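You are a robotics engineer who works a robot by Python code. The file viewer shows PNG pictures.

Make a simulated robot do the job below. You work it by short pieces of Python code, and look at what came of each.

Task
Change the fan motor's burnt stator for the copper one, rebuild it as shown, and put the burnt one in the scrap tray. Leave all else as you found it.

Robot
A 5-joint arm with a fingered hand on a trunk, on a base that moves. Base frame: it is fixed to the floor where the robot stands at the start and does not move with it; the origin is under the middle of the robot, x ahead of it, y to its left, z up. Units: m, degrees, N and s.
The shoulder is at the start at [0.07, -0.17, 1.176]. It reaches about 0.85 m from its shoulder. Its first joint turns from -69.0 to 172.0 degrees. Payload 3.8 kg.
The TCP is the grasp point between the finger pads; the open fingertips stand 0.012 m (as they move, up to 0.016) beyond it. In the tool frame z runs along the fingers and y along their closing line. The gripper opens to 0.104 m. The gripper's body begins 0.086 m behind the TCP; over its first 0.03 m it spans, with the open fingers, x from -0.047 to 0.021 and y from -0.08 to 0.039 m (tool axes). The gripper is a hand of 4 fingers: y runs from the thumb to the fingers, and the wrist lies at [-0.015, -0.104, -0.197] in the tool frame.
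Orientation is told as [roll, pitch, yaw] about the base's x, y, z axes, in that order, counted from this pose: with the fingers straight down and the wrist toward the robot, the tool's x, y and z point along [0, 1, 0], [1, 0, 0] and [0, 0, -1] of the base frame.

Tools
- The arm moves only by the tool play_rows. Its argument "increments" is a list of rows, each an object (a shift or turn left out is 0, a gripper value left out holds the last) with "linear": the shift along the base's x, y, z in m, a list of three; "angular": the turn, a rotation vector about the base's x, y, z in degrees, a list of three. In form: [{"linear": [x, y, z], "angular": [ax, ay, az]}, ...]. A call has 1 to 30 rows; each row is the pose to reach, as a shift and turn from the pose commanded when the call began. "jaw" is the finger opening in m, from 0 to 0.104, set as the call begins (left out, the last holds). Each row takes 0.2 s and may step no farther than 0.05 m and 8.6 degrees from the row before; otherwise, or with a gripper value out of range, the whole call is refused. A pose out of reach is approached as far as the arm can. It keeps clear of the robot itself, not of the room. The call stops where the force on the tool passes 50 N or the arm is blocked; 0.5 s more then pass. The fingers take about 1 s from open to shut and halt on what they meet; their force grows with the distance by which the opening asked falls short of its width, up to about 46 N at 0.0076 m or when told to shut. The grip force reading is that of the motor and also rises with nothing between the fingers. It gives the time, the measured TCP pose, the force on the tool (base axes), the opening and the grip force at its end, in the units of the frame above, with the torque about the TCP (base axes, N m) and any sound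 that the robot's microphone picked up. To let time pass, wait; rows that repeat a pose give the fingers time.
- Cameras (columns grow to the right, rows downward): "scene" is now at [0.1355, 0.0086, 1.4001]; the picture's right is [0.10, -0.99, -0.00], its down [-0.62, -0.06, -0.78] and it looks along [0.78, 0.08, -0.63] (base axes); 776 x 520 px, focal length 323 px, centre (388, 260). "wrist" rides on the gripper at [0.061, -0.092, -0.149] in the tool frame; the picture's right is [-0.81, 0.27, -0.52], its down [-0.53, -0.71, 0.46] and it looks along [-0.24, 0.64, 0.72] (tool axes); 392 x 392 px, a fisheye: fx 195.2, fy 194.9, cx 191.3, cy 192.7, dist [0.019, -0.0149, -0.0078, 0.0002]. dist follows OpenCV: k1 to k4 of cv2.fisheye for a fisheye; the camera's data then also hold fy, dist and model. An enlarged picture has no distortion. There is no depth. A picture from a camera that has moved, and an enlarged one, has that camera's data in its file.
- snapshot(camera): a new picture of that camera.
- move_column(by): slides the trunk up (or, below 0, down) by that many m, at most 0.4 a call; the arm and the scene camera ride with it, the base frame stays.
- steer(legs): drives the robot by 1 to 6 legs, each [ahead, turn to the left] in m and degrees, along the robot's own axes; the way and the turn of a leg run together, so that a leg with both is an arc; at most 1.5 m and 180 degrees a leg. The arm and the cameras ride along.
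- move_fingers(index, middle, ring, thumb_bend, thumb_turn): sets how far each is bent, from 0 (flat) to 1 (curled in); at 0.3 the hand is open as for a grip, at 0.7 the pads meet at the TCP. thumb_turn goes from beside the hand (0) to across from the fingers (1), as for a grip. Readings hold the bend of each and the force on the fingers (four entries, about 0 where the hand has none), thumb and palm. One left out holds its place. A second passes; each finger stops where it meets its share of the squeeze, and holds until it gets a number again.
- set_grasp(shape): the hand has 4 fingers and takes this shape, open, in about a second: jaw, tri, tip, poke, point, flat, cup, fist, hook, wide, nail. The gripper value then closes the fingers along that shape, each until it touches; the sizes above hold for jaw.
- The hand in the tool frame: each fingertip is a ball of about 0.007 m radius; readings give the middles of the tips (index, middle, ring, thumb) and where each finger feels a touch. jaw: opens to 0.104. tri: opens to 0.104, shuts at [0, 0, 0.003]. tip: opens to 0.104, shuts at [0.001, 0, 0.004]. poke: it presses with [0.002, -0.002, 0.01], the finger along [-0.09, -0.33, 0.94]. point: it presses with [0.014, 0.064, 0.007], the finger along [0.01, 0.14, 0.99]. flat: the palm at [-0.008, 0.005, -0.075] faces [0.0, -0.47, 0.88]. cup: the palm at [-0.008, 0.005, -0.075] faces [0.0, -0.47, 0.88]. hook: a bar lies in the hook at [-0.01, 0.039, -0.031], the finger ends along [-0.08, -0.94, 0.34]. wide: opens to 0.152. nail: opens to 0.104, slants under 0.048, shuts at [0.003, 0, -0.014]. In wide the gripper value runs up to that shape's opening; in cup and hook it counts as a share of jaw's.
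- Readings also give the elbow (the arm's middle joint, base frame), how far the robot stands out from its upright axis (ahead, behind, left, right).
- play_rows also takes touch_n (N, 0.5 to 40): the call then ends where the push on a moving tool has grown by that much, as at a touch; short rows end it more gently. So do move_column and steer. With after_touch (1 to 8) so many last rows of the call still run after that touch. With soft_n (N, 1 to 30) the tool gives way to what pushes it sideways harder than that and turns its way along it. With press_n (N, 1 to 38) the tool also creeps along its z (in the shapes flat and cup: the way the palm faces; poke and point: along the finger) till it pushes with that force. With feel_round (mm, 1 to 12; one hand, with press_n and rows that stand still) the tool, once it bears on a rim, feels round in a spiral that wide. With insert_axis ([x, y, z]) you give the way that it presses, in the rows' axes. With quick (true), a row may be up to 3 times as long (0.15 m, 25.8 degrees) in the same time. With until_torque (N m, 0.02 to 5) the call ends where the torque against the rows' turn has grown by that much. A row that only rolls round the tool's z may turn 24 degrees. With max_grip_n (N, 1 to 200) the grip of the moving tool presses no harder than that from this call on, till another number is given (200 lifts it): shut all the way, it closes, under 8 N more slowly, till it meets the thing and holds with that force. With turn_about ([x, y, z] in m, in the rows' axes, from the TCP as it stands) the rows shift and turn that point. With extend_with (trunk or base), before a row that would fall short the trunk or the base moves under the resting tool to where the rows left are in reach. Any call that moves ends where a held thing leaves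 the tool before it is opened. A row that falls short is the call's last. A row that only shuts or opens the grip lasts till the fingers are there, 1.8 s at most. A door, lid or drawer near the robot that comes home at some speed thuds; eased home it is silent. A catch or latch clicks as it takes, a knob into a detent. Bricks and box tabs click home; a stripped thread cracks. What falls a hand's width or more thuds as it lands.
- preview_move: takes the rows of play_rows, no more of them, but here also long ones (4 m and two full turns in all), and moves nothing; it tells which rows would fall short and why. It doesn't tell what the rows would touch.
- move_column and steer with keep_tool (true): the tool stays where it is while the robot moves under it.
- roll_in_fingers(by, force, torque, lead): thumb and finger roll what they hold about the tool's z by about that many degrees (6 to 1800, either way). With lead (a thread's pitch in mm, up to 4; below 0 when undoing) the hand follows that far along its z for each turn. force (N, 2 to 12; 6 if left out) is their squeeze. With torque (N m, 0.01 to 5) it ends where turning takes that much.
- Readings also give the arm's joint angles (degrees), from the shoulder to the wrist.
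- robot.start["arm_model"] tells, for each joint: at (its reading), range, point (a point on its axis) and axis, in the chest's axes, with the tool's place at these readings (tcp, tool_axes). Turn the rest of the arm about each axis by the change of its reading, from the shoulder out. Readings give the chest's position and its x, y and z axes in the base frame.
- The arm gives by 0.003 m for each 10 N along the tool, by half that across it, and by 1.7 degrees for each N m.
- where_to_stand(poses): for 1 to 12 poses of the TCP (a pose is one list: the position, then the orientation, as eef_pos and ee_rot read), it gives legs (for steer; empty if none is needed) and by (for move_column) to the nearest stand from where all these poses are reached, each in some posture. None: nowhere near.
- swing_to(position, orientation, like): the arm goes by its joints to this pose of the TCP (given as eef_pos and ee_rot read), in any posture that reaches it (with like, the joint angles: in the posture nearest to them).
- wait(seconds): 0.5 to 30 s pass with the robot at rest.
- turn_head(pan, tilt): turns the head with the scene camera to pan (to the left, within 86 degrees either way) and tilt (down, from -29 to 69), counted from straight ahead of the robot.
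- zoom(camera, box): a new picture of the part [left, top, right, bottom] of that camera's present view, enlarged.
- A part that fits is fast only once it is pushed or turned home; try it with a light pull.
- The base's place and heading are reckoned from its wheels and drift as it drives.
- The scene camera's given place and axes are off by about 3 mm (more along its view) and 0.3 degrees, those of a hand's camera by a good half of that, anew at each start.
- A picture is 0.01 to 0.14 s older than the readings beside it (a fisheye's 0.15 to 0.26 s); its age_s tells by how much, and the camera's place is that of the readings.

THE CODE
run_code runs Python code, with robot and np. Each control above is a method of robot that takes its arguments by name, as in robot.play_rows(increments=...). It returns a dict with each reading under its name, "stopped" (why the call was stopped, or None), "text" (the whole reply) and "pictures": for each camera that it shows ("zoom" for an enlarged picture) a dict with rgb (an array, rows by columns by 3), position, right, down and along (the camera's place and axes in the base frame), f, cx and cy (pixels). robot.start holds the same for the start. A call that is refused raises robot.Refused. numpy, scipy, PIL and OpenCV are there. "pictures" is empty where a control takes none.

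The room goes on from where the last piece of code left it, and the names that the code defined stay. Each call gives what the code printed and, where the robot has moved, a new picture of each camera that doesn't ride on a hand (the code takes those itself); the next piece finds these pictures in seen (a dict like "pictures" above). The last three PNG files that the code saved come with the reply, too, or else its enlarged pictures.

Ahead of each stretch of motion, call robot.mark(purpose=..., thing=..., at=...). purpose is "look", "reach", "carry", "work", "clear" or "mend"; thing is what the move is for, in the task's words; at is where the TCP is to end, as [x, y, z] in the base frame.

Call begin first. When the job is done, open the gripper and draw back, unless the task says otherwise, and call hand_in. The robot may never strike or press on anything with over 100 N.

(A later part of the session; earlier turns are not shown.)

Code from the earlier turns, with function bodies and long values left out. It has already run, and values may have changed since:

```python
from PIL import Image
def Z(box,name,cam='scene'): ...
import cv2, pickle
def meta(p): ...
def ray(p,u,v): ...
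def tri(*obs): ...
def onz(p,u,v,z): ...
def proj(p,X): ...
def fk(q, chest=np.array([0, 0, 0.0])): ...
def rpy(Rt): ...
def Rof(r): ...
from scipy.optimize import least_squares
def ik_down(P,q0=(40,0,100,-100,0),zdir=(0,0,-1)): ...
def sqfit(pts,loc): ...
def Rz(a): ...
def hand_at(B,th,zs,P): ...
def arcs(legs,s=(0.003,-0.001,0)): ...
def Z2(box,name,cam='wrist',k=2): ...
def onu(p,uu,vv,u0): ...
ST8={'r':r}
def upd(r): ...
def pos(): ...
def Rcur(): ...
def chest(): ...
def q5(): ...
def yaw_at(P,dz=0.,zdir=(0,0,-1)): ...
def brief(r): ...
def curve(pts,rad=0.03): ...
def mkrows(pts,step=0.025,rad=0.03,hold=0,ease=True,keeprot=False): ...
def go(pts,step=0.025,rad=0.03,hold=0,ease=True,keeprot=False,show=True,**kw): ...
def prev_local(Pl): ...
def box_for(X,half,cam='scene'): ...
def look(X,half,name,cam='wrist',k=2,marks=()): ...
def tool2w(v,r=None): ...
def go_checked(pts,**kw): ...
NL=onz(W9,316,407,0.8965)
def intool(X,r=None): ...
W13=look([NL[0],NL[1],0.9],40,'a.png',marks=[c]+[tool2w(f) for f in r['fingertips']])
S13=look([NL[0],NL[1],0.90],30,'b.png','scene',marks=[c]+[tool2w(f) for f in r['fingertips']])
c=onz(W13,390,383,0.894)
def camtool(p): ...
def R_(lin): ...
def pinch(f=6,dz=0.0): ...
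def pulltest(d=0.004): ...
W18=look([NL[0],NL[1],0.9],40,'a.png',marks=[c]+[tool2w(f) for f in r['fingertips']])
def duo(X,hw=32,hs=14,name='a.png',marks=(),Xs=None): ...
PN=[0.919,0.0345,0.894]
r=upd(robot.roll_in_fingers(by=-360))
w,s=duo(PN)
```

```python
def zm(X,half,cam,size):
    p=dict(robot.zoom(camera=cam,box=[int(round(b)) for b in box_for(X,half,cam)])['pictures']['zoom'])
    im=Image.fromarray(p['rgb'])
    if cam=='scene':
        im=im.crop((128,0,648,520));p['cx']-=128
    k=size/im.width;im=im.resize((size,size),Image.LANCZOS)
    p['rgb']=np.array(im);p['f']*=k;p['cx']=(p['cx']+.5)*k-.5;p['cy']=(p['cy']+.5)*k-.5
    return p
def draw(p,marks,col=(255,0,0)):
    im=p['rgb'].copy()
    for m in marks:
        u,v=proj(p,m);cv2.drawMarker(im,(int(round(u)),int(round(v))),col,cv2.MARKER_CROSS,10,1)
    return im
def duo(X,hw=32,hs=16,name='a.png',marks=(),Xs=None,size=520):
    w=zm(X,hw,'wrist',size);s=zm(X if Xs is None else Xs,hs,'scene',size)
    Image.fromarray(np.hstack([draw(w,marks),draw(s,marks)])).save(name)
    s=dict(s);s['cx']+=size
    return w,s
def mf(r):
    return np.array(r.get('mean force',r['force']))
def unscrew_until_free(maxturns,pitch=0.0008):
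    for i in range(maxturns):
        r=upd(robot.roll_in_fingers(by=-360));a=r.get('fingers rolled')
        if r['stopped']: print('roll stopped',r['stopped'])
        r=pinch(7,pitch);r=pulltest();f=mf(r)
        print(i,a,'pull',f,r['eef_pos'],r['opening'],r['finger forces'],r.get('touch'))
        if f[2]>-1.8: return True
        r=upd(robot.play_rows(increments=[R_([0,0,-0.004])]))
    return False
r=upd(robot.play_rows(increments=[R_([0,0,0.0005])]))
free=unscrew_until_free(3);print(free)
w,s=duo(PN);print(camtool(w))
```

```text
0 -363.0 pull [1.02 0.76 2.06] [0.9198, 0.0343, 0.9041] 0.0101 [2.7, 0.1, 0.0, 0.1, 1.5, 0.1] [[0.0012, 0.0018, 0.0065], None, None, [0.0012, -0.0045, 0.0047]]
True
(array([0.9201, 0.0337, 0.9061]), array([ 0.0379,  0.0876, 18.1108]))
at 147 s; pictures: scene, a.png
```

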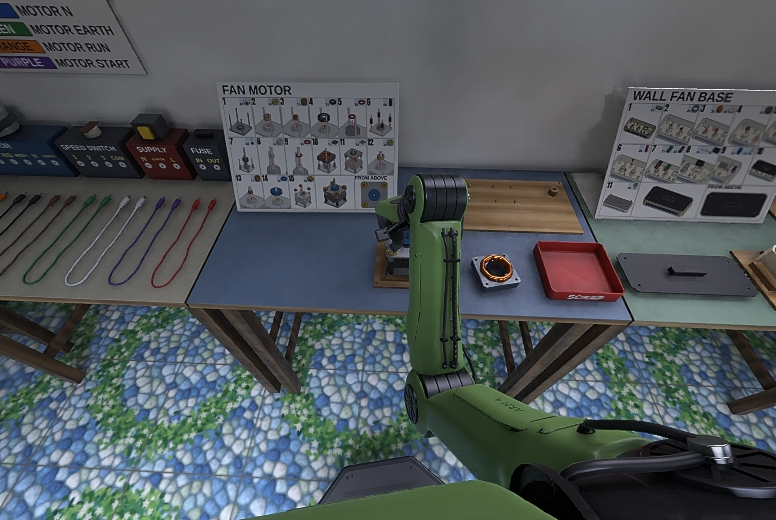

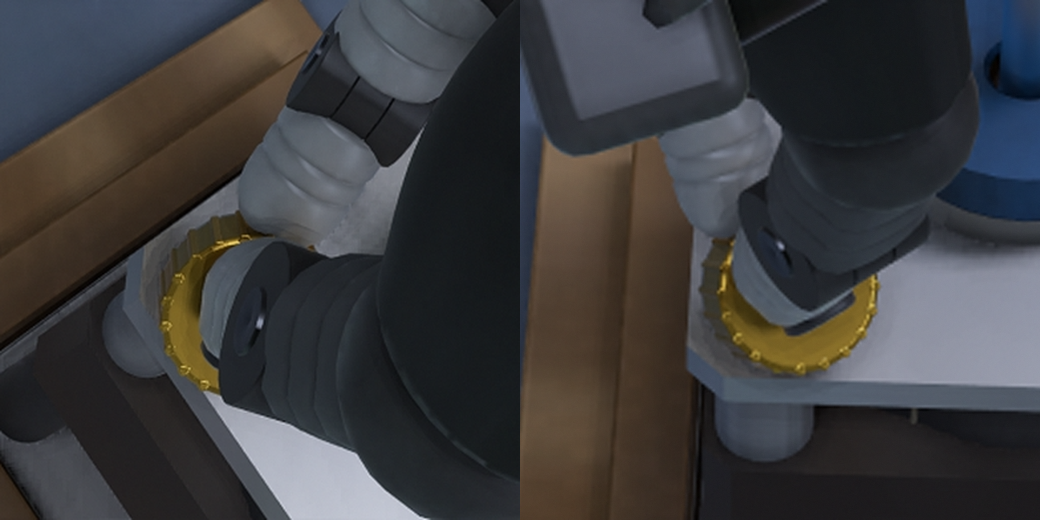

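```python
print(ST8['r']['text'])
w,s=duo(PN,hw=30,hs=13,size=760)
```

```text
t: 146.9
eef_pos: [0.9198, 0.0343, 0.9041]
ee_rot: [0.2, 0.2, 18.0]
force: [1.7, 1.3, 2.5]
mean force: [1.02, 0.76, 2.06]
wrist_torque: [-0.01, 0.02, -0.02]
opening: 0.0101
grasp_force: 5.3
shape: tip
bend: [0.71, 0.99, 1.0, 0.66, 1.0]
finger forces: [2.7, 0.1, 0.0, 0.1, 1.5, 0.1]
fingertips: [[0.0014, 0.006, 0.002], [-0.0072, -0.0034, -0.0557], [-0.0249, -0.0052, -0.0644], [0.0007, -0.0104, 0.0015]]
touch: [[0.0012, 0.0018, 0.0065], -, -, [0.0012, -0.0045, 0.0047]]
joint angles: [25.9, -10.8, 0.0, 114.5, 0.0, -105.1, -16.2]
elbow: [0.6216, 0.0037, 0.9035]
joints allow a turn about the tool's z of: [0.0, 0.0]
trunk travel left (down, up): [-0.643, 0.297]
robot x, y, heading: [0.3753, 0.1083, -0.1]
stands out: [0.588, 0.272, 0.309, 0.309]
chest position: [0.3799, 0.1093, 1.1916]
chest axes: [[1.0, 0.0023, 0.0001], [-0.0023, 1.0, 0.0], [-0.0001, 0.0, 1.0]]
head pan, tilt: [-8.0, 52.0]
at 147 s; pictures: a.png
```

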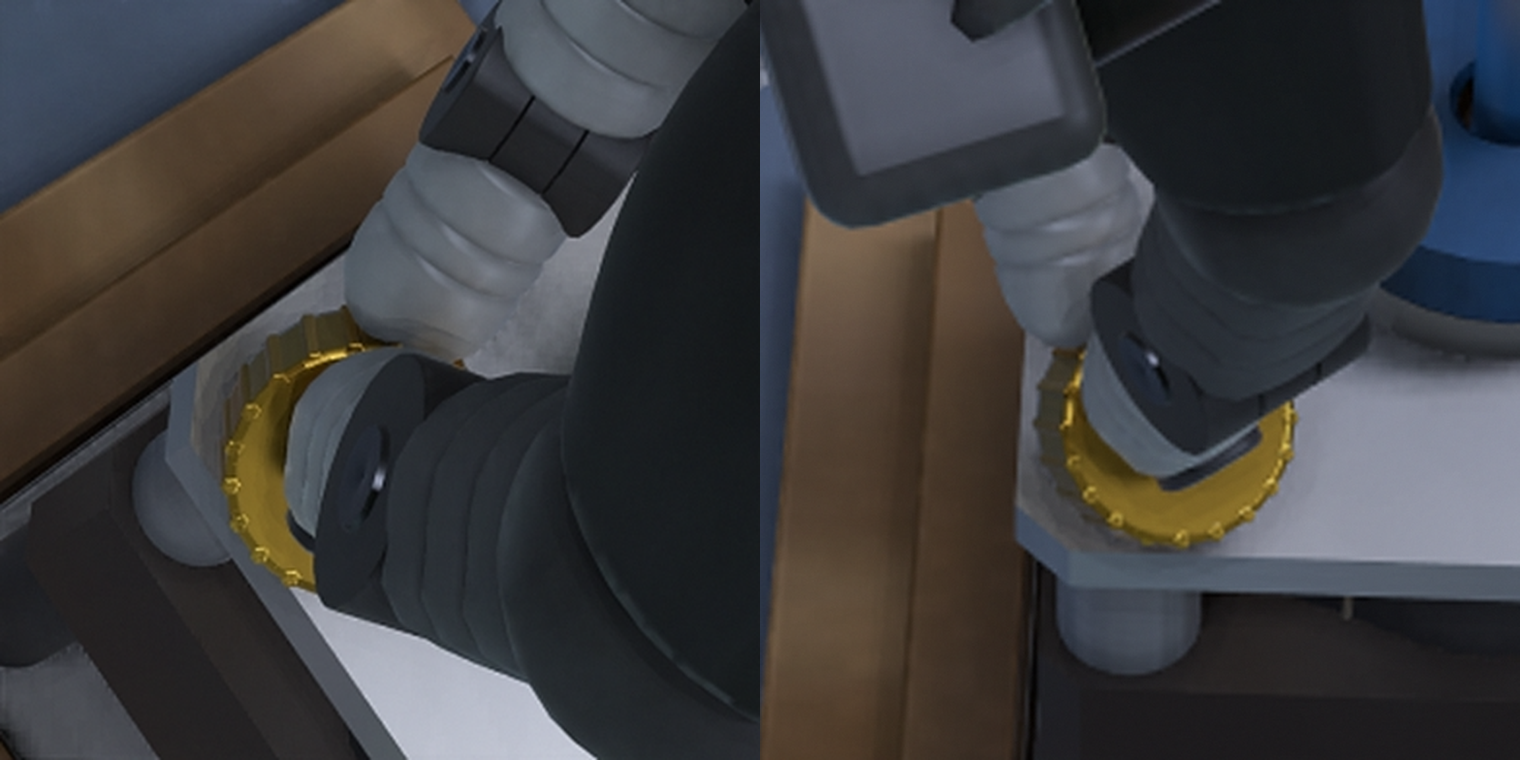

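```python
def circ(c,n,R,m=180):
    n=n/np.linalg.norm(n);a=np.cross(n,[0,1,0.01]);a/=np.linalg.norm(a);b=np.cross(n,a)
    t=np.linspace(0,2*np.pi,m,endpoint=False);return c+R*(np.outer(np.cos(t),a)+np.outer(np.sin(t),b))
def projn(p,X):
    d=X-p['position'];z=d@p['along'];return np.c_[p['cx']+p['f']*(d@p['right'])/z,p['cy']+p['f']*(d@p['down'])/z]
def rimres(p,pts,c,n,R):
    out=[]
    for u,v in pts:
        o,d=ray(p,u,v);X=o+d*((c-o)@n)/(d@n);out.append(np.linalg.norm(X-c)-R)
    return np.array(out)*1000
ps=[(1063,420),(1072,463),(1090,495),(1117,521),(1147,537),(1182,543),(1217,533),(1249,516),(1272,488),(1288,452),(1293,418),(1070,385),(1080,355)]
pw=[(358,350),(316,360),(278,381),(252,411),(233,448),(231,486),(241,523),(261,556),(292,580)]
for zc in (0.890,0.893):
  def f(v):
    n=np.array([v[4],v[5],1.]);n/=np.linalg.norm(n)
    return np.r_[rimres(s,ps,np.array([v[0],v[1],zc]),n,0.0102),rimres(w,pw,np.array([v[2],v[3],zc]),n,0.0102)]
  so=least_squares(f,[0.912,0.032,0.912,0.032,-0.8,-0.2]);v=so.x;n=np.array([v[4],v[5],1.]);n/=np.linalg.norm(n)
  print(zc,v,n,np.degrees(np.arccos(n[2])),np.abs(so.fun).max())
print('plate front edge (scene)',onz(s,1070,555,0.8815),onz(s,1500,566,0.8815),'wrist',onz(w,192,470,0.8815),onz(w,400,755,0.8815))
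print('upright nut scene/wrist',onz(S13,766,536,0.894),onz(W13,380,391,0.894))
```

```text
0.89 [ 0.9169  0.0319  0.9127  0.0295 -0.8156 -0.1744] [-0.6264 -0.1339  0.7679] 39.83033121589882 0.3169437361731121
0.893 [ 0.9145  0.0323  0.911   0.0299 -0.8626 -0.203 ] [-0.6456 -0.1519  0.7484] 41.54731012613484 0.30723368642393034
plate front edge (scene) [0.9103 0.0423 0.8815] [0.904  0.0054 0.8815] wrist [0.9068 0.0386 0.8815] [0.9026 0.0103 0.8815]
upright nut scene/wrist [0.9191 0.0359 0.894 ] [0.9176 0.0339 0.894 ]
at 147 s; pictures: none, as the robot has not moved
```

```python
robot.mark(purpose='mend',thing='near-left thumb nut',at=[0.917,0.032,0.896])
r=upd(robot.play_rows(increments=[R_([0,0,0])]*4,jaw=0.036));brief(r)
w,s=duo(PN,hw=30,hs=13,size=760);print(camtool(w))
```

```text
{'stopped': None, 't': 148.6, 'eef_pos': [0.9187, 0.0343, 0.9038], 'ee_rot': [0.2, 0.2, 18.0], 'force': [0.4, -0.3, -0.7], 'wrist_torque': [-0.02, 0.01, 0.0], 'opening': 0.0367, 'grasp_force': 0.0, 'finger forces': [0.1, 0.1, 0.0, 0.0, 0.0, 0.0], 'fingertips': [[0.0003, 0.0256, 0.0034], [-0.0096, -0.0042, -0.0479], [-0.0248, -0.0065, -0.0559], [-0.0003, -0.0258, 0.003]], 'joint angles': [25.8, -10.8, 0.0, 114.5, 0.0, -105.1, -16.2], 'chest position': [0.3801, 0.1092, 1.1915]}
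  > mean force: [0.44, 0.39, 0.88]
  > joints allow a turn about the tool's z of: [0.0, 0.0]
(array([0.9212, 0.0333, 0.9042]), array([ 0.0995,  0.1412, 18.0745]))
at 149 s; pictures: scene, a.png
```

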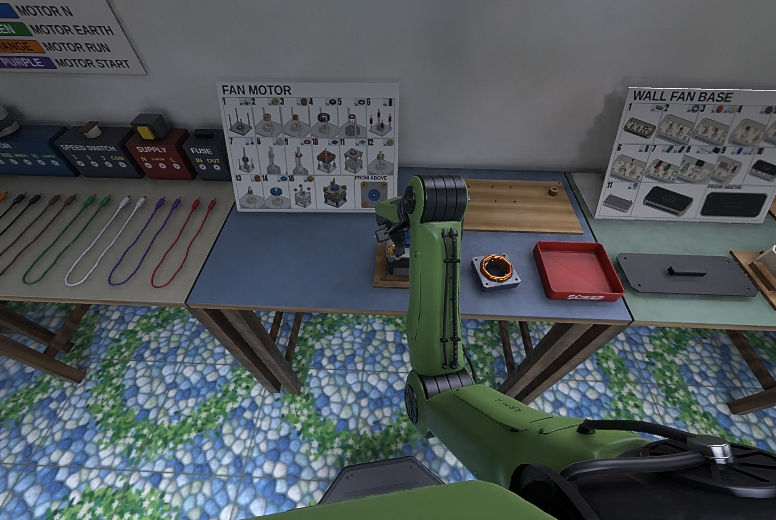

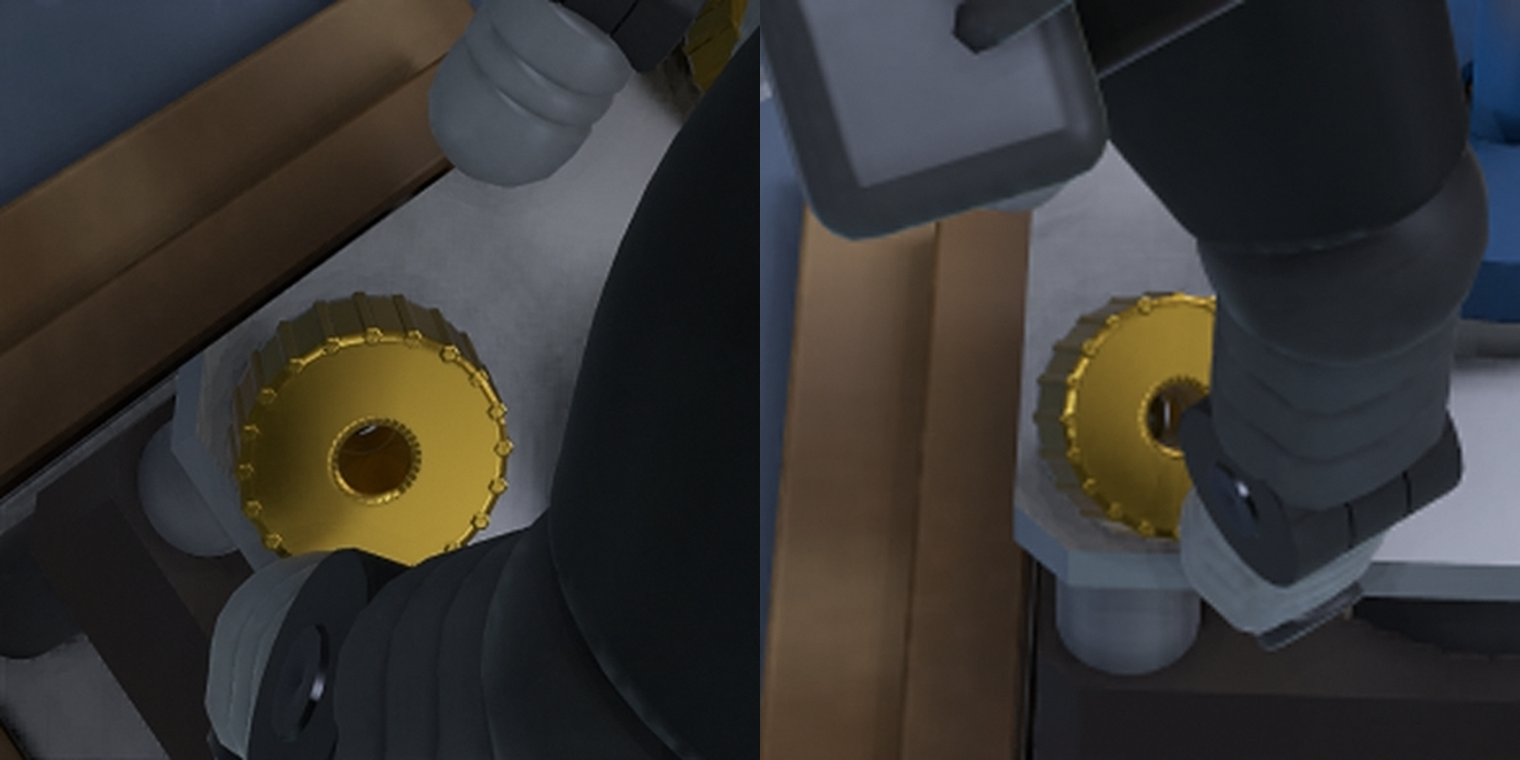

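```python
ey=Rcur()[:,1]*[1,1,0];ey/=np.linalg.norm(ey)
path=[(0.006,0.003),(0.012,0.004),(0.016,0.004),(0.019,0.004),(0.022,0.004),(0.025,0.004),(0.028,0.004),(0.030,0.0035)]
p0=pos();rows=[]
for a,b in path:
    P=p0+ey*a+[0,0,b];e,q,err=yaw_at(P)
    rows.append({'linear':[float(x) for x in P-p0],'angular':[0,0,float(e[2]-yaw_at(p0)[0][2])]})
rows+=[rows[-1]]*2
print(robot.preview_move(increments=rows)['text'])
r=upd(robot.play_rows(increments=rows,touch_n=5));brief(r)
w,s=duo(PN,hw=30,hs=13,size=600);print(camtool(w))
```

```text
every row is in reach
fingertips at the last pose, as now bent (base frame): [[0.973, 0.051, 0.902], [0.948, 0.034, 0.954], [0.95, 0.018, 0.962], [0.924, 0.035, 0.903]]
{'stopped': None, 't': 150.9, 'eef_pos': [0.9492, 0.0415, 0.9064], 'ee_rot': [0.2, 0.3, 18.4], 'force': [0.1, -0.3, 1.5], 'wrist_torque': [-0.06, 0.0, 0.0], 'opening': 0.0373, 'grasp_force': 0.1, 'finger forces': [0.1, 0.0, 0.0, 0.1, 1.3, 0.1], 'fingertips': [[0.0003, 0.0256, 0.0034], [-0.0096, -0.0042, -0.0479], [-0.0248, -0.0065, -0.0559], [-0.0003, -0.0258, 0.003]], 'joint angles': [30.0, -11.0, 0.0, 107.4, 0.0, -102.2, -15.9], 'chest position': [0.3798, 0.1092, 1.1916]}
  > mean force: [-0.48, -0.55, 0.67]
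  > touch: [-, -, -, [-0.0016, -0.029, 0.0124]]
  > joints allow a turn about the tool's z of: [0.0, 0.0]
(array([0.9484, 0.0417, 0.9079]), array([ 0.1358,  0.2269, 18.4969]))
at 151 s; pictures: scene, a.png
```

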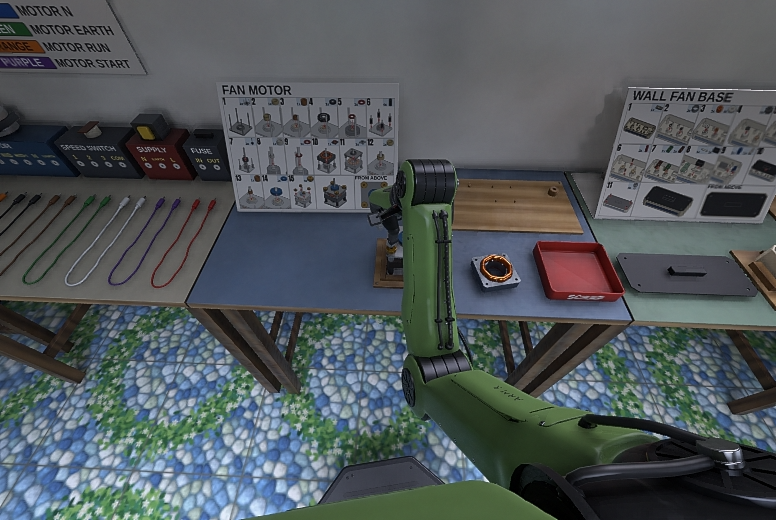

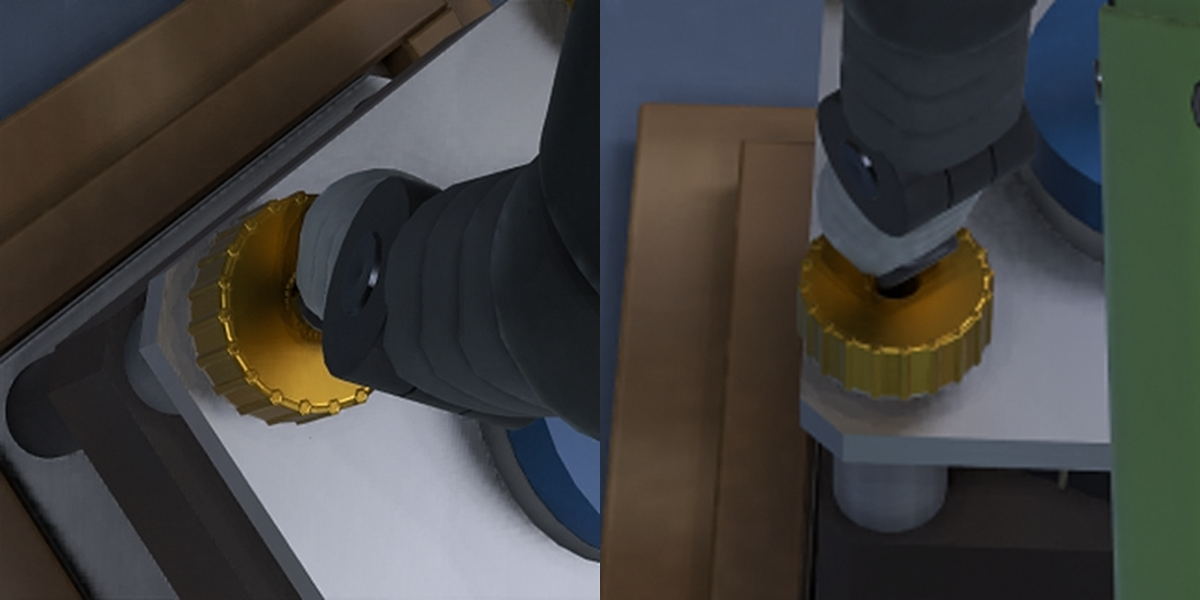

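```python
r=go_checked([[0.948,0.0415,0.914],[0.9205,0.0335,0.914],[0.9205,0.0335,0.905]],step=0.01,rad=0.005,hold=3)
w,s=duo(PN,hw=30,hs=13,size=600);print(camtool(w))
```

```text
{'stopped': None, 't': 152.8, 'eef_pos': [0.9214, 0.0347, 0.9038], 'ee_rot': [-0.2, -0.1, 18.5], 'force': [-0.9, -0.6, -0.4], 'wrist_torque': [-0.01, -0.01, -0.03], 'opening': 0.0374, 'grasp_force': 0.1, 'finger forces': [0.0, 0.0, 0.0, 0.0, 0.0, 0.0], 'fingertips': [[0.0003, 0.0256, 0.0034], [-0.0096, -0.0042, -0.0479], [-0.0248, -0.0065, -0.0559], [-0.0003, -0.0258, 0.003]], 'joint angles': [25.8, -10.8, 0.0, 114.5, 0.0, -104.7, -16.8], 'chest position': [0.3801, 0.1092, 1.1915]}
  > mean force: [-0.07, -0.31, 0.05]
  > joints allow a turn about the tool's z of: [0.0, 0.0]
(array([0.9211, 0.0324, 0.9055]), array([-0.285 , -0.2055, 18.5001]))
at 153 s; pictures: scene, a.png
```

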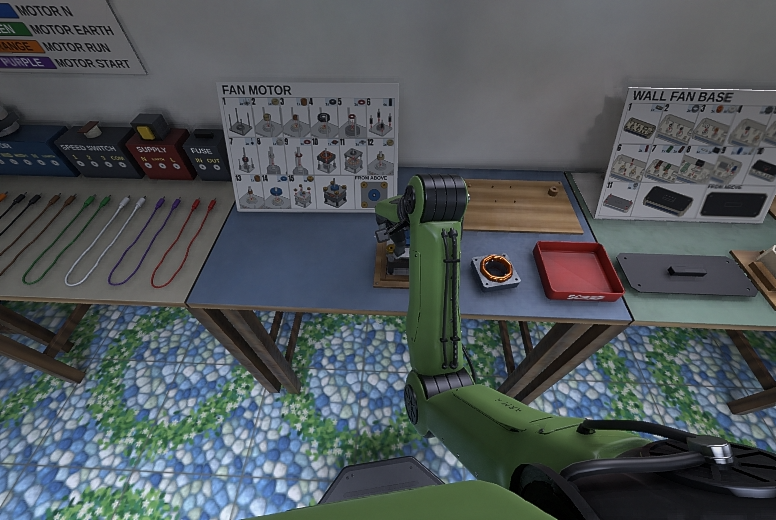

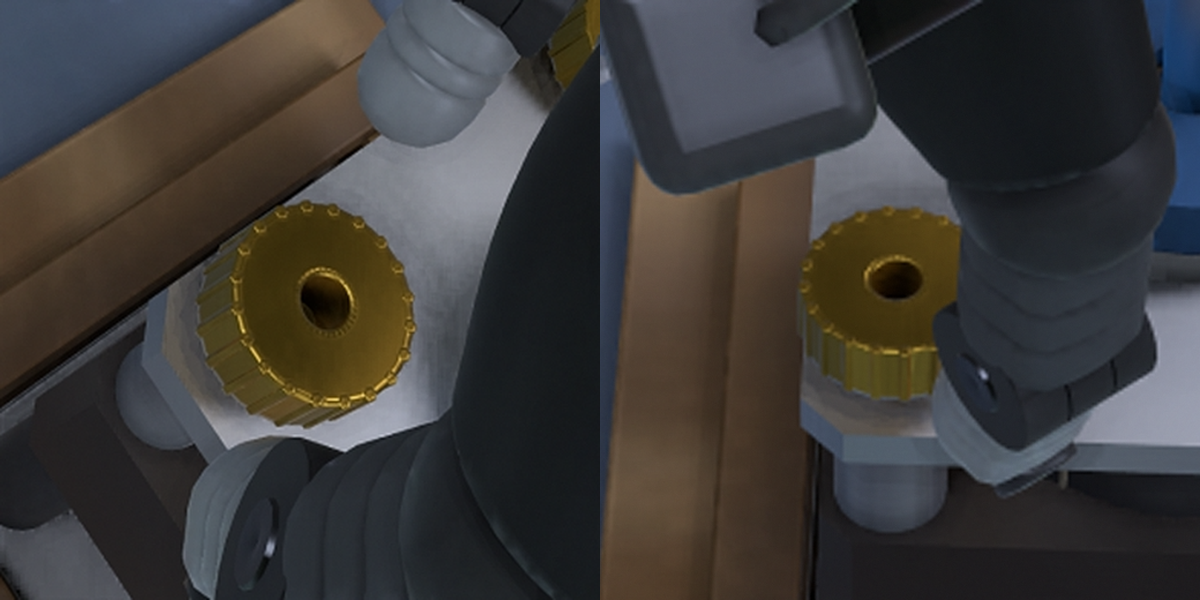

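```python
def cpos():
    p=robot.snapshot(camera='wrist')['pictures']['wrist'];a,_=camtool(p)
    return (a-[0,0,0.0008]+pos())/2
print(onz(w,327,301,0.8965),onz(s,893,277,0.8965))
robot.mark(purpose='reach',thing='near-left thumb nut',at=[0.9205,0.0335,0.8945])
d=np.array([0.9208,0.0335,0.8945])-cpos();print(d)
r=upd(robot.play_rows(increments=[R_(d*t) for t in(.35,.7,1)]))
r=upd(robot.play_rows(increments=[R_([0,0,0])]*2,jaw=0.0,max_grip_n=5));brief(r)
robot.mark(purpose='carry',thing='near-left thumb nut',at=[0.9205,0.0335,0.91])
r=upd(robot.play_rows(increments=[R_([0,0,z]) for z in(0.002,0.005,0.009,0.014,0.014,0.014)]));brief(r)
w,s=duo(np.array(PN)+[0,0,0.01],hw=30,hs=13,size=600);print(camtool(w))
```

```text
[0.9175 0.032  0.8965] [0.9202 0.0355 0.8965]
[-0.0005 -0.0001 -0.0098]
{'stopped': None, 't': 155.6, 'eef_pos': [0.9187, 0.0334, 0.8947], 'ee_rot': [-0.2, -0.1, 18.5], 'force': [-0.5, 0.7, -0.6], 'wrist_torque': [0.0, 0.0, -0.04], 'opening': 0.0172, 'grasp_force': 4.7, 'finger forces': [4.4, 0.1, 0.0, 0.0, 4.5, 0.0], 'fingertips': [[-0.0001, 0.0155, 0.0041], [-0.0086, -0.0026, -0.0539], [-0.0253, -0.0074, -0.062], [-0.0012, -0.0151, 0.0026]], 'joint angles': [24.4, -10.9, 0.0, 114.4, 0.0, -103.2, -17.1], 'chest position': [0.3801, 0.1092, 1.1915]}
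  > mean force: [-0.25, -0.24, 0.36]
  > touch: [[0.0008, 0.0106, 0.0037], -, -, [0.0011, -0.0087, 0.0026]]
  > joints allow a turn about the tool's z of: [0.0, 0.0]
{'stopped': None, 't': 157.0, 'eef_pos': [0.9187, 0.0339, 0.9081], 'ee_rot': [-0.2, -0.2, 18.5], 'force': [-0.7, 0.8, -0.5], 'wrist_torque': [0.01, -0.03, -0.01], 'opening': 0.0157, 'grasp_force': 5.1, 'finger forces': [4.0, 0.0, 0.1, 0.0, 3.9, 0.0], 'fingertips': [[0.0003, 0.0148, 0.0047], [-0.0091, -0.0027, -0.0555], [-0.0254, -0.0062, -0.0622], [-0.0012, -0.0151, 0.0026]], 'joint angles': [26.2, -10.9, 0.0, 115.0, 0.0, -105.6, -16.7], 'chest position': [0.3801, 0.1092, 1.1915]}
  > mean force: [-0.19, -0.25, 0.06]
  > touch: [[0.0001, 0.0101, 0.0039], -, -, [0.0009, -0.0086, 0.0031]]
  > joints allow a turn about the tool's z of: [0.0, 0.0]
(array([0.9204, 0.0318, 0.9093]), array([-0.2487, -0.2648, 18.4387]))
at 157 s; pictures: scene, a.png
```

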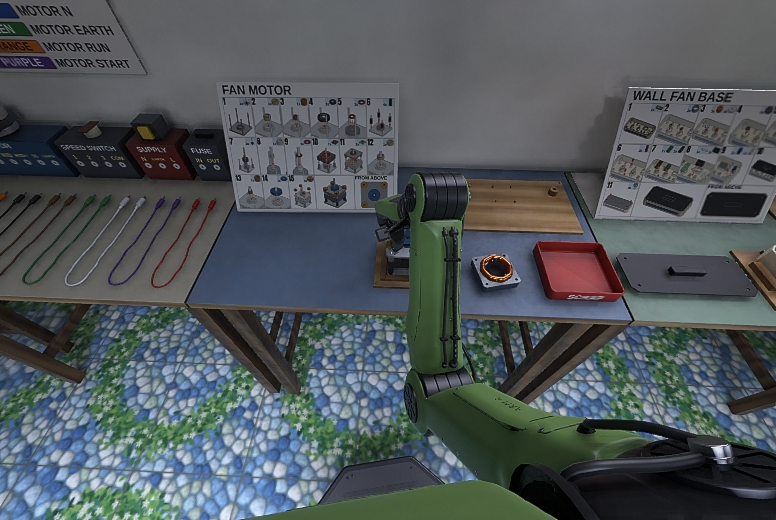

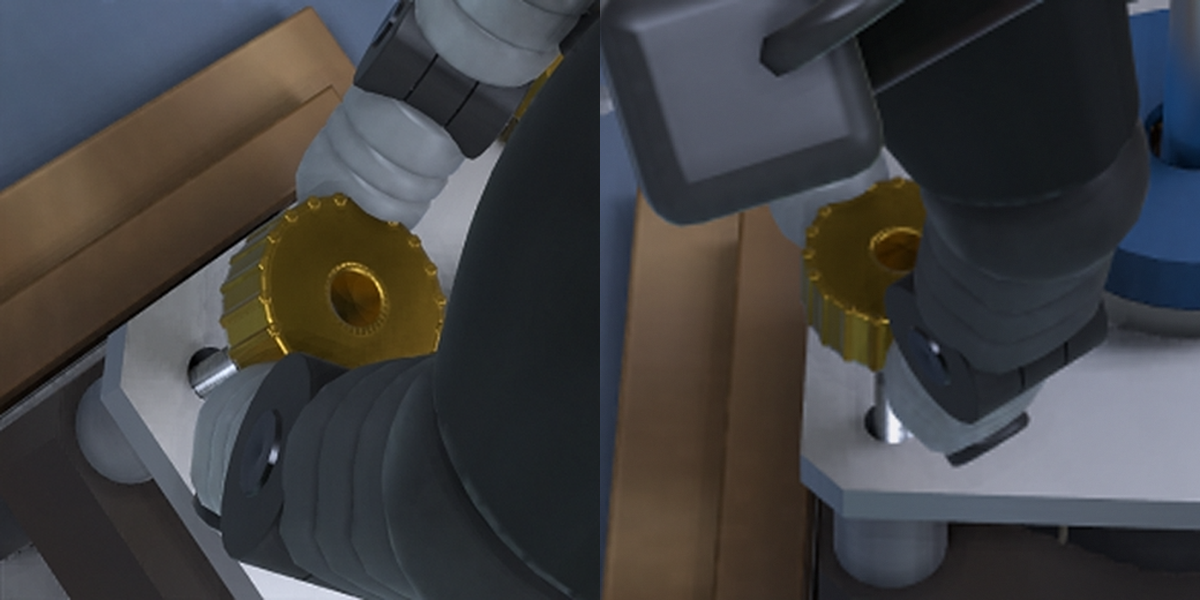

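```python
U=Rz(-10.4)[:,0];V=Rz(-10.4)[:,1]
MC=np.array([0.9205,0.0335,0])+0.033*(U-V);print(MC)
for zs in(1.21,1.23):
  for th in (17,19,21):
    print(zs,th,[ (round(hand_at((0.38,0.109),th,zs,[MC[0],MC[1],z])[1],1)) for z in(0.86,0.88,0.92,0.96)],hand_at((0.38,0.109),th,zs,[MC[0],MC[1],0.96])[0].round(0))
robot.mark(purpose='carry',thing='near-left thumb nut',at=list(MC-0.065*U+0.195*V+[0,0,0.815]))
r=upd(robot.move_column(by=0.03))
r=upd(robot.steer(legs=[[0,19.5]]));brief(r);print(r['robot x, y, heading'],r['chest axes'])
```

```text
[ 0.947  -0.0049  0.    ]
1.21 17 [np.float64(-10.6), np.float64(-11.4), np.float64(-12.8), np.float64(-12.4)] [  25.   18.  124. -115.   27.]
1.21 19 [np.float64(-13.4), np.float64(-14.4), np.float64(-16.1), np.float64(-14.4)] [  23.   21.  126. -115.   31.]
1.21 21 [np.float64(-16.5), np.float64(-17.6), np.float64(-19.6), np.float64(-16.4)] [  21.   24.  127. -115.   35.]
1.23 17 [np.float64(-9.7), np.float64(-10.6), np.float64(-12.2), np.float64(-13.3)] [  23.   18.  122. -113.   28.]
1.23 19 [np.float64(-12.3), np.float64(-13.4), np.float64(-15.3), np.float64(-16.7)] [  22.   21.  123. -115.   33.]
1.23 21 [np.float64(-15.2), np.float64(-16.5), np.float64(-18.7), np.float64(-18.9)] [  20.   24.  125. -115.   38.]
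{'stopped': None, 't': 159.4, 'eef_pos': [0.9148, 0.2167, 0.9377], 'ee_rot': [-0.3, -0.1, 37.7], 'force': [-0.2, -0.6, 0.0], 'wrist_torque': [0.03, -0.02, -0.03], 'opening': 0.0156, 'grasp_force': 4.8, 'finger forces': [3.8, 0.0, 0.0, 0.1, 3.9, 0.0], 'fingertips': [[0.0003, 0.0148, 0.0047], [-0.0091, -0.0027, -0.0555], [-0.0254, -0.0062, -0.0622], [-0.0012, -0.0151, 0.0026]], 'joint angles': [26.3, -10.8, 0.0, 115.0, 0.0, -105.6, -16.7], 'chest position': [0.379, 0.1083, 1.2203]}
  > touch: [[0.0001, 0.0099, 0.0043], -, -, [0.0015, -0.0089, 0.0036]]
[0.3781, 0.1086, 19.4] [[0.9429, 0.333, 0.0], [-0.333, 0.9429, 0.0005], [0.0001, -0.0005, 1.0]]
at 159 s; pictures: scene
```

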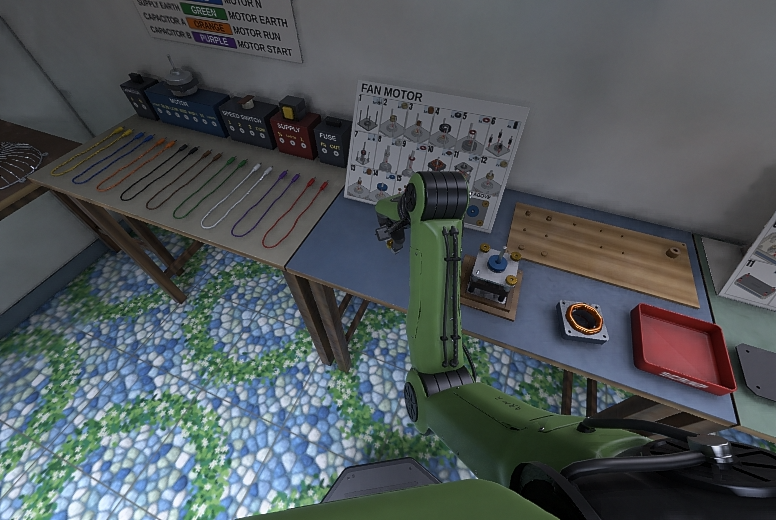

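```python
def TB(u,v,z): return MC+u*U+v*V+[0,0,z]
PARK={'NL':TB(-0.06,0.185,0),'NR':TB(-0.06,0.155,0),'FL':TB(-0.06,0.125,0),'FR':TB(-0.025,0.11,0)}
P=PARK['NL']
print(yaw_at(P+[0,0,0.812]))
r=go_checked([P+[0,0,0.88],P+[0,0,0.826]],step=0.025)
r=go_checked([P+[0,0,0.805]],step=0.003,ease=False,touch_n=2)
w,s=duo(pos()-[0,0,0.004],hw=30,hs=13,size=520);print(camtool(w))
```

```text
(array([-0.0002, -0.0021, 29.0379]), array([ 13.0337,  -6.2478, 105.9242, -82.4765, -10.1905]), np.float64(5.999999093011171e-07))
{'stopped': None, 't': 161.2, 'eef_pos': [0.9225, 0.1899, 0.827], 'ee_rot': [-0.2, -0.2, 29.2], 'force': [0.1, 0.4, 0.5], 'wrist_torque': [0.0, 0.03, 0.0], 'opening': 0.0156, 'grasp_force': 5.5, 'finger forces': [3.9, 0.0, 0.0, 0.0, 4.0, 0.0], 'fingertips': [[0.0003, 0.0148, 0.0047], [-0.0091, -0.0027, -0.0555], [-0.0254, -0.0062, -0.0622], [-0.0012, -0.0151, 0.0026]], 'joint angles': [14.3, -6.4, 0.0, 107.5, 0.0, -85.1, -10.3], 'chest position': [0.3789, 0.1086, 1.2203]}
  > touch: [[-0.0002, 0.0103, 0.0035], -, -, [0.0011, -0.0091, 0.0027]]
  > joints allow a turn about the tool's z of: [0.0, 0.0]
{'stopped': "stopped in row 7: the force on the tool changed by as much as was asked; the commanded pose now lies on the row's line, as far along as the tool got", 't': 163.1, 'eef_pos': [0.9209, 0.1878, 0.813], 'ee_rot': [-0.1, 0.3, 29.1], 'force': [0.6, -0.6, 0.1], 'wrist_torque': [0.01, -0.01, -0.01], 'opening': 0.0156, 'grasp_force': 5.5, 'finger forces': [4.6, 0.0, 0.0, 0.0, 4.1, 0.0], 'fingertips': [[0.0003, 0.0148, 0.0047], [-0.0091, -0.0027, -0.0555], [-0.0254, -0.0062, -0.0622], [-0.0012, -0.0151, 0.0026]], 'joint angles': [13.1, -6.2, 0.0, 106.1, 0.0, -82.9, -10.4], 'chest position': [0.3788, 0.1087, 1.2202]}
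  > touch: [[-0.0001, 0.0105, 0.0048], -, -, [0.0011, -0.0087, 0.0035]]
  > joints allow a turn about the tool's z of: [0.0, 0.0]
  > stopped in row 7: the force on the tool changed by as much as was asked; the commanded pose now lies on the row's line, as far along as the tool got
(array([0.921 , 0.1867, 0.8139]), array([-0.1307,  0.2494, 29.3761]))
at 163 s; pictures: scene, a.png
```

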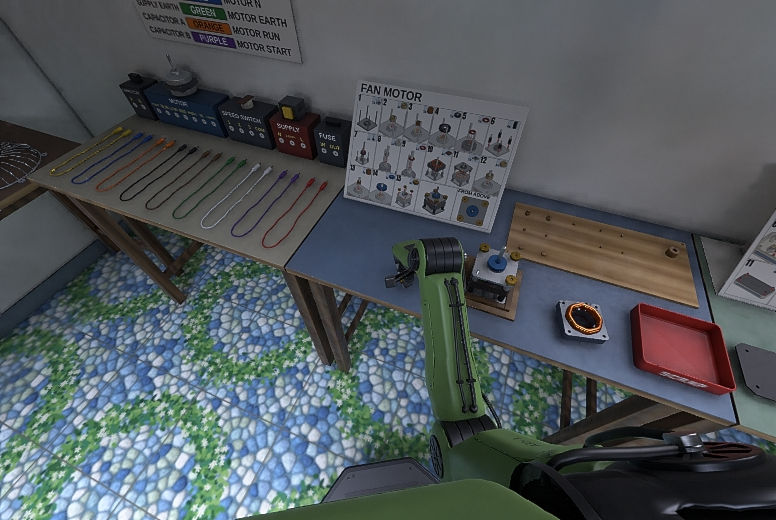

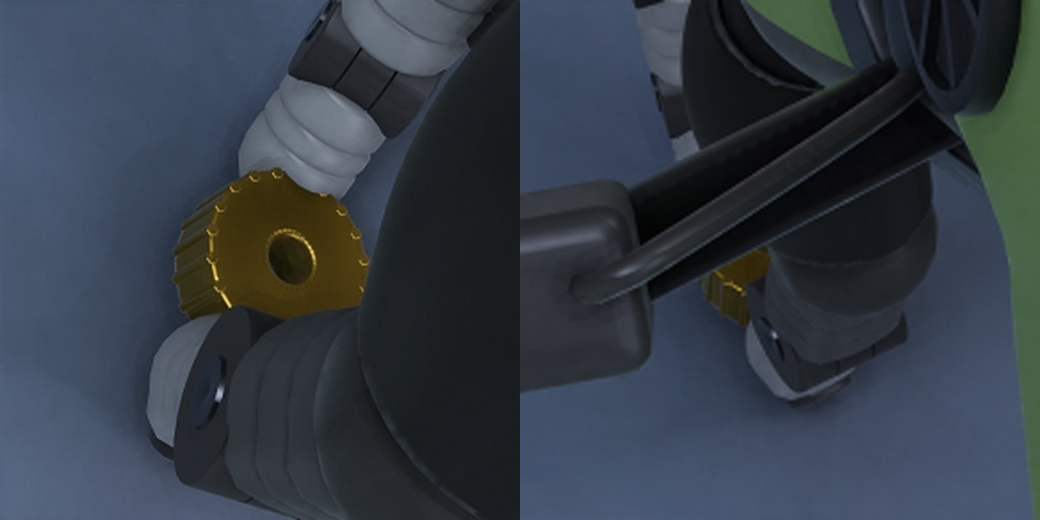

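```python
robot.mark(purpose='clear',thing='near-left thumb nut',at=list(P+[0,0,0.83]))
r=upd(robot.play_rows(increments=[R_([0,0,0])]*3,jaw=0.036));brief(r)
REL={'NL':cpos()}
w=zm(pos()-[0,0,0.004],30,'wrist',520);print(camtool(w),REL)
S20=zm(TB(0,0,0.895),30,'scene',900)
MKS=[TB(a*0.033,b*0.033,0.894) for a,b in((-1,1),(-1,-1),(1,1),(1,-1))]
im=np.zeros((900,1420,3),np.uint8);im[:,:900]=draw(S20,MKS);im[:520,900:]=w['rgb'];Image.fromarray(im).save('a.png')
```

```text
{'stopped': None, 't': 165.4, 'eef_pos': [0.9226, 0.1857, 0.8127], 'ee_rot': [-0.3, 0.4, 29.0], 'force': [0.3, -0.6, 0.5], 'wrist_torque': [0.01, -0.01, -0.01], 'opening': 0.0368, 'grasp_force': 0.1, 'finger forces': [0.0, 0.0, 0.0, 0.1, 0.0, 0.0], 'fingertips': [[0.0, 0.0263, 0.0044], [-0.0089, -0.0042, -0.0469], [-0.0247, -0.0077, -0.0565], [-0.0002, -0.0263, 0.0034]], 'joint angles': [13.2, -6.0, 0.0, 106.0, 0.0, -82.9, -10.3], 'chest position': [0.379, 0.1086, 1.2203]}
  > mean force: [0.0, 0.08, 0.31]
  > joints allow a turn about the tool's z of: [0.0, 0.0]
(array([0.9234, 0.1849, 0.8141]), array([-0.2686,  0.1442, 29.1481])) {'NL': array([0.923 , 0.1853, 0.813 ])}
at 165 s; pictures: scene, a.png
```

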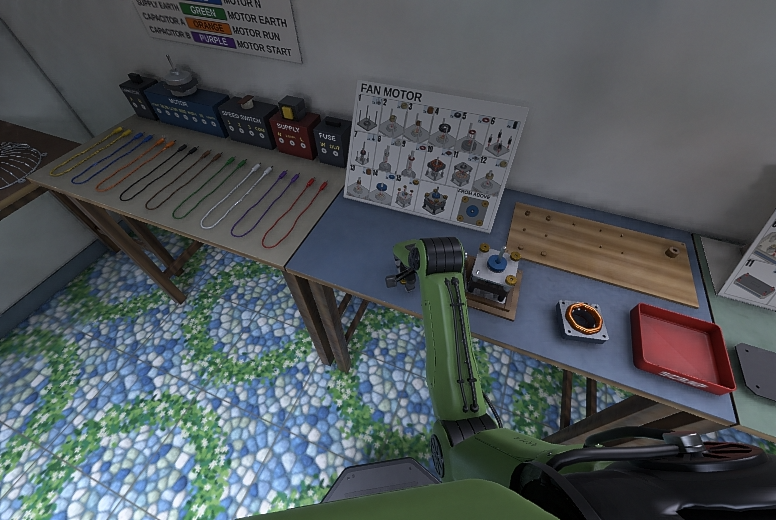

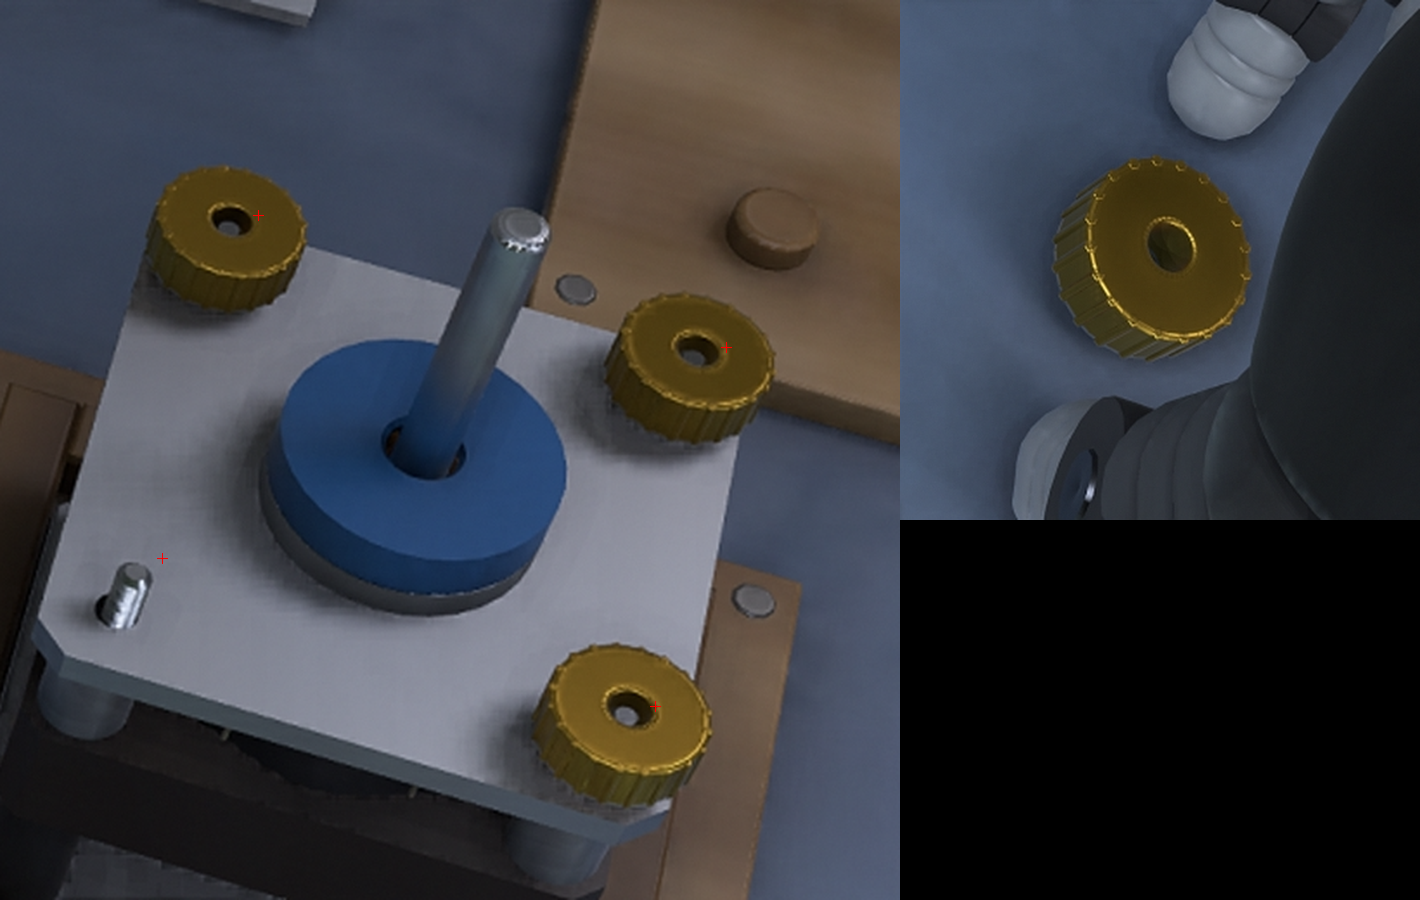

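```python
sp={k:onz(S20,*uv,0.894) for k,uv in {'FL':(231,219),'FR':(697,349),'NR':(630,707)}.items()}
print(sqfit([sp['NR'],sp['FL'],sp['FR']],[(-1,-1),(1,1),(1,-1)]),MC, 'bolt tip',onz(S20,133,572,0.892))
def west(p,u,v,z):
    _,e=camtool(p);return onz(p,u,v,z)+Rof(e)@np.array([-0.0005,0.0025,0])
print('parked',west(w,1171-900,244,0.8135))
NP={'NL':TB(-.033,.033,0),'NR':TB(-.033,-.033,0),'FL':TB(.033,.033,0),'FR':TB(.033,-.033,0)}
r=upd(robot.move_column(by=0.05))
P=NP['NR']
robot.mark(purpose='reach',thing='near-right thumb nut',at=list(P+[0,0,0.894]))
p0=pos()
r=go_checked([[p0[0],p0[1],0.955],TB(-0.06,0.05,0.965),P+[0,0,0.965],P+[0,0,0.912]],step=0.03,rad=0.04,hold=2)
w,s=duo(P+[0,0,0.897],hw=32,hs=16,size=600,marks=[P+[0,0,0.894]]);print(camtool(w))
```

```text
(array([ 0.9458, -0.0014]), np.float64(-9.930568470380548), np.float64(0.03283954014067107), array([0.0538, 0.0538, 0.0761])) [ 0.947  -0.0049  0.    ] bolt tip [0.9189 0.0369 0.892 ]
parked [0.9226 0.1862 0.8135]
{'stopped': None, 't': 170.7, 'eef_pos': [0.9092, -0.0299, 0.9123], 'ee_rot': [0.2, 0.0, -20.3], 'force': [0.1, 0.6, 0.2], 'wrist_torque': [0.0, 0.05, -0.01], 'opening': 0.036, 'grasp_force': 0.1, 'finger forces': [0.0, 0.0, 0.1, 0.0, 0.1, 0.0], 'fingertips': [[-0.0003, 0.0245, 0.0033], [-0.0089, -0.0042, -0.0469], [-0.0247, -0.0077, -0.0565], [-0.0002, -0.0263, 0.0034]], 'joint angles': [4.6, 24.6, 0.0, 125.0, 0.0, -101.5, 44.0], 'chest position': [0.379, 0.1095, 1.2698]}
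  > mean force: [0.13, 0.0, -0.09]
  > joints allow a turn about the tool's z of: [0.0, 0.0]
(array([ 0.9101, -0.0311,  0.9143]), array([  0.2204,   0.0145, -20.1801]))
at 171 s; pictures: scene, a.png
```

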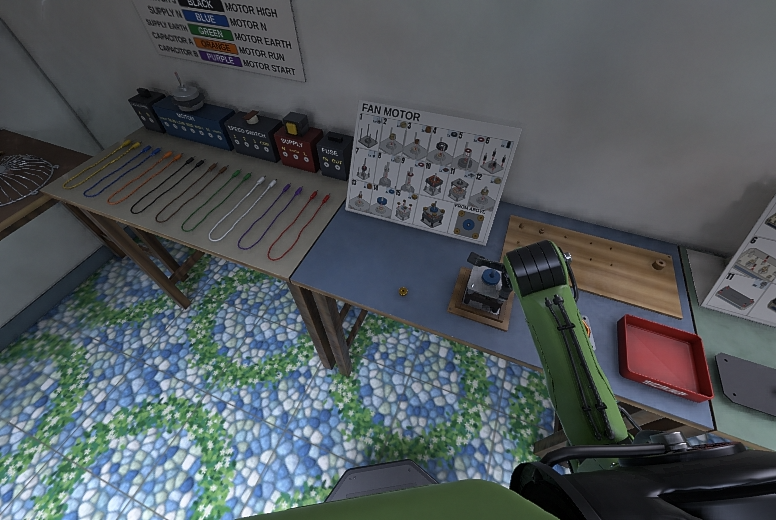

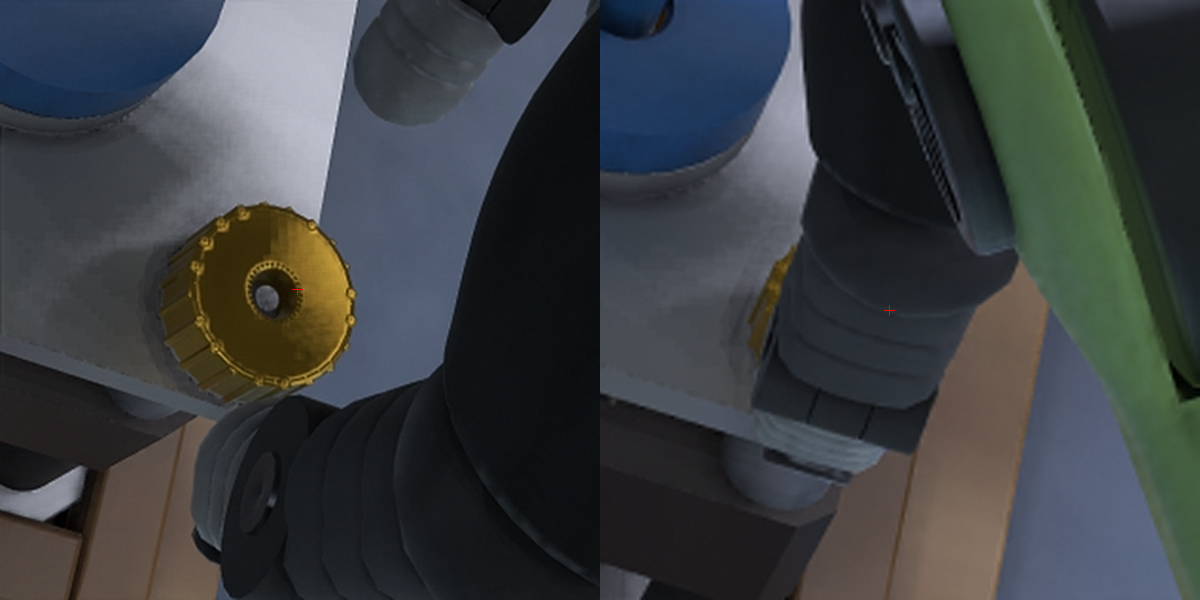

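```python
def goto(T_,n=3,hold=0,**kw):
    # short straight move to T_, from the averaged pose readings, with the yaw that the arm needs there
    p0=cpos();d=np.array(T_)-p0
    dy=yaw_at(T_)[0][2]-yaw_at(p0)[0][2]
    rows=[{'linear':[float(x) for x in d*t],'angular':[0,0,float(dy*t)]} for t in np.arange(1,n+1)/n]
    return upd(robot.play_rows(increments=rows+[rows[-1]]*hold,**kw))
def short(r): print(r['stopped'],'t',r['t'],r['eef_pos'],r['ee_rot'],'F',mf(r),'open',r['opening'],'ff',r['finger forces'],'touch',r.get('touch'),r.get('fingers rolled'),r.get('strokes'),r.get('sound'))
NP['NR']=west(w,274,292,0.894)*[1,1,0];print(NP['NR'],P)
P=NP['NR']
r=goto(P+[0,0,0.8938],n=4,hold=1,jaw=0.032);short(r);print(cpos())
robot.mark(purpose='work',thing='near-right thumb nut',at=list(P+[0,0,0.895]))
r=pinch(6);short(r)
w,s=duo(P+[0,0,0.894],hw=30,hs=16,size=520,marks=[P+[0,0,0.894]]);print(camtool(w))
```

```text
[ 0.91   -0.0297  0.    ] [ 0.9086 -0.0314  0.    ]
None t 171.9 [0.9081, -0.0309, 0.8931] [0.2, 0.2, -18.4] F [ 0.  -0.3 -0.8] open 0.0315 ff [0.0, 0.1, 0.0, 0.0, 0.0, 0.1] touch None None None None
[ 0.9087 -0.0307  0.8932]
None t 173.2 [0.9078, -0.031, 0.8931] [0.2, 0.0, -18.6] F [ 0.04  0.07 -0.09] open 0.0177 ff [4.8, 0.1, 0.0, 0.0, 5.1, 0.0] touch [[0.0008, 0.0104, 0.0034], None, None, [-0.0013, -0.0092, 0.0031]] None None None
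(array([ 0.9088, -0.0307,  0.8941]), array([  0.2266,  -0.0098, -18.3536]))
at 173 s; pictures: scene, a.png
```

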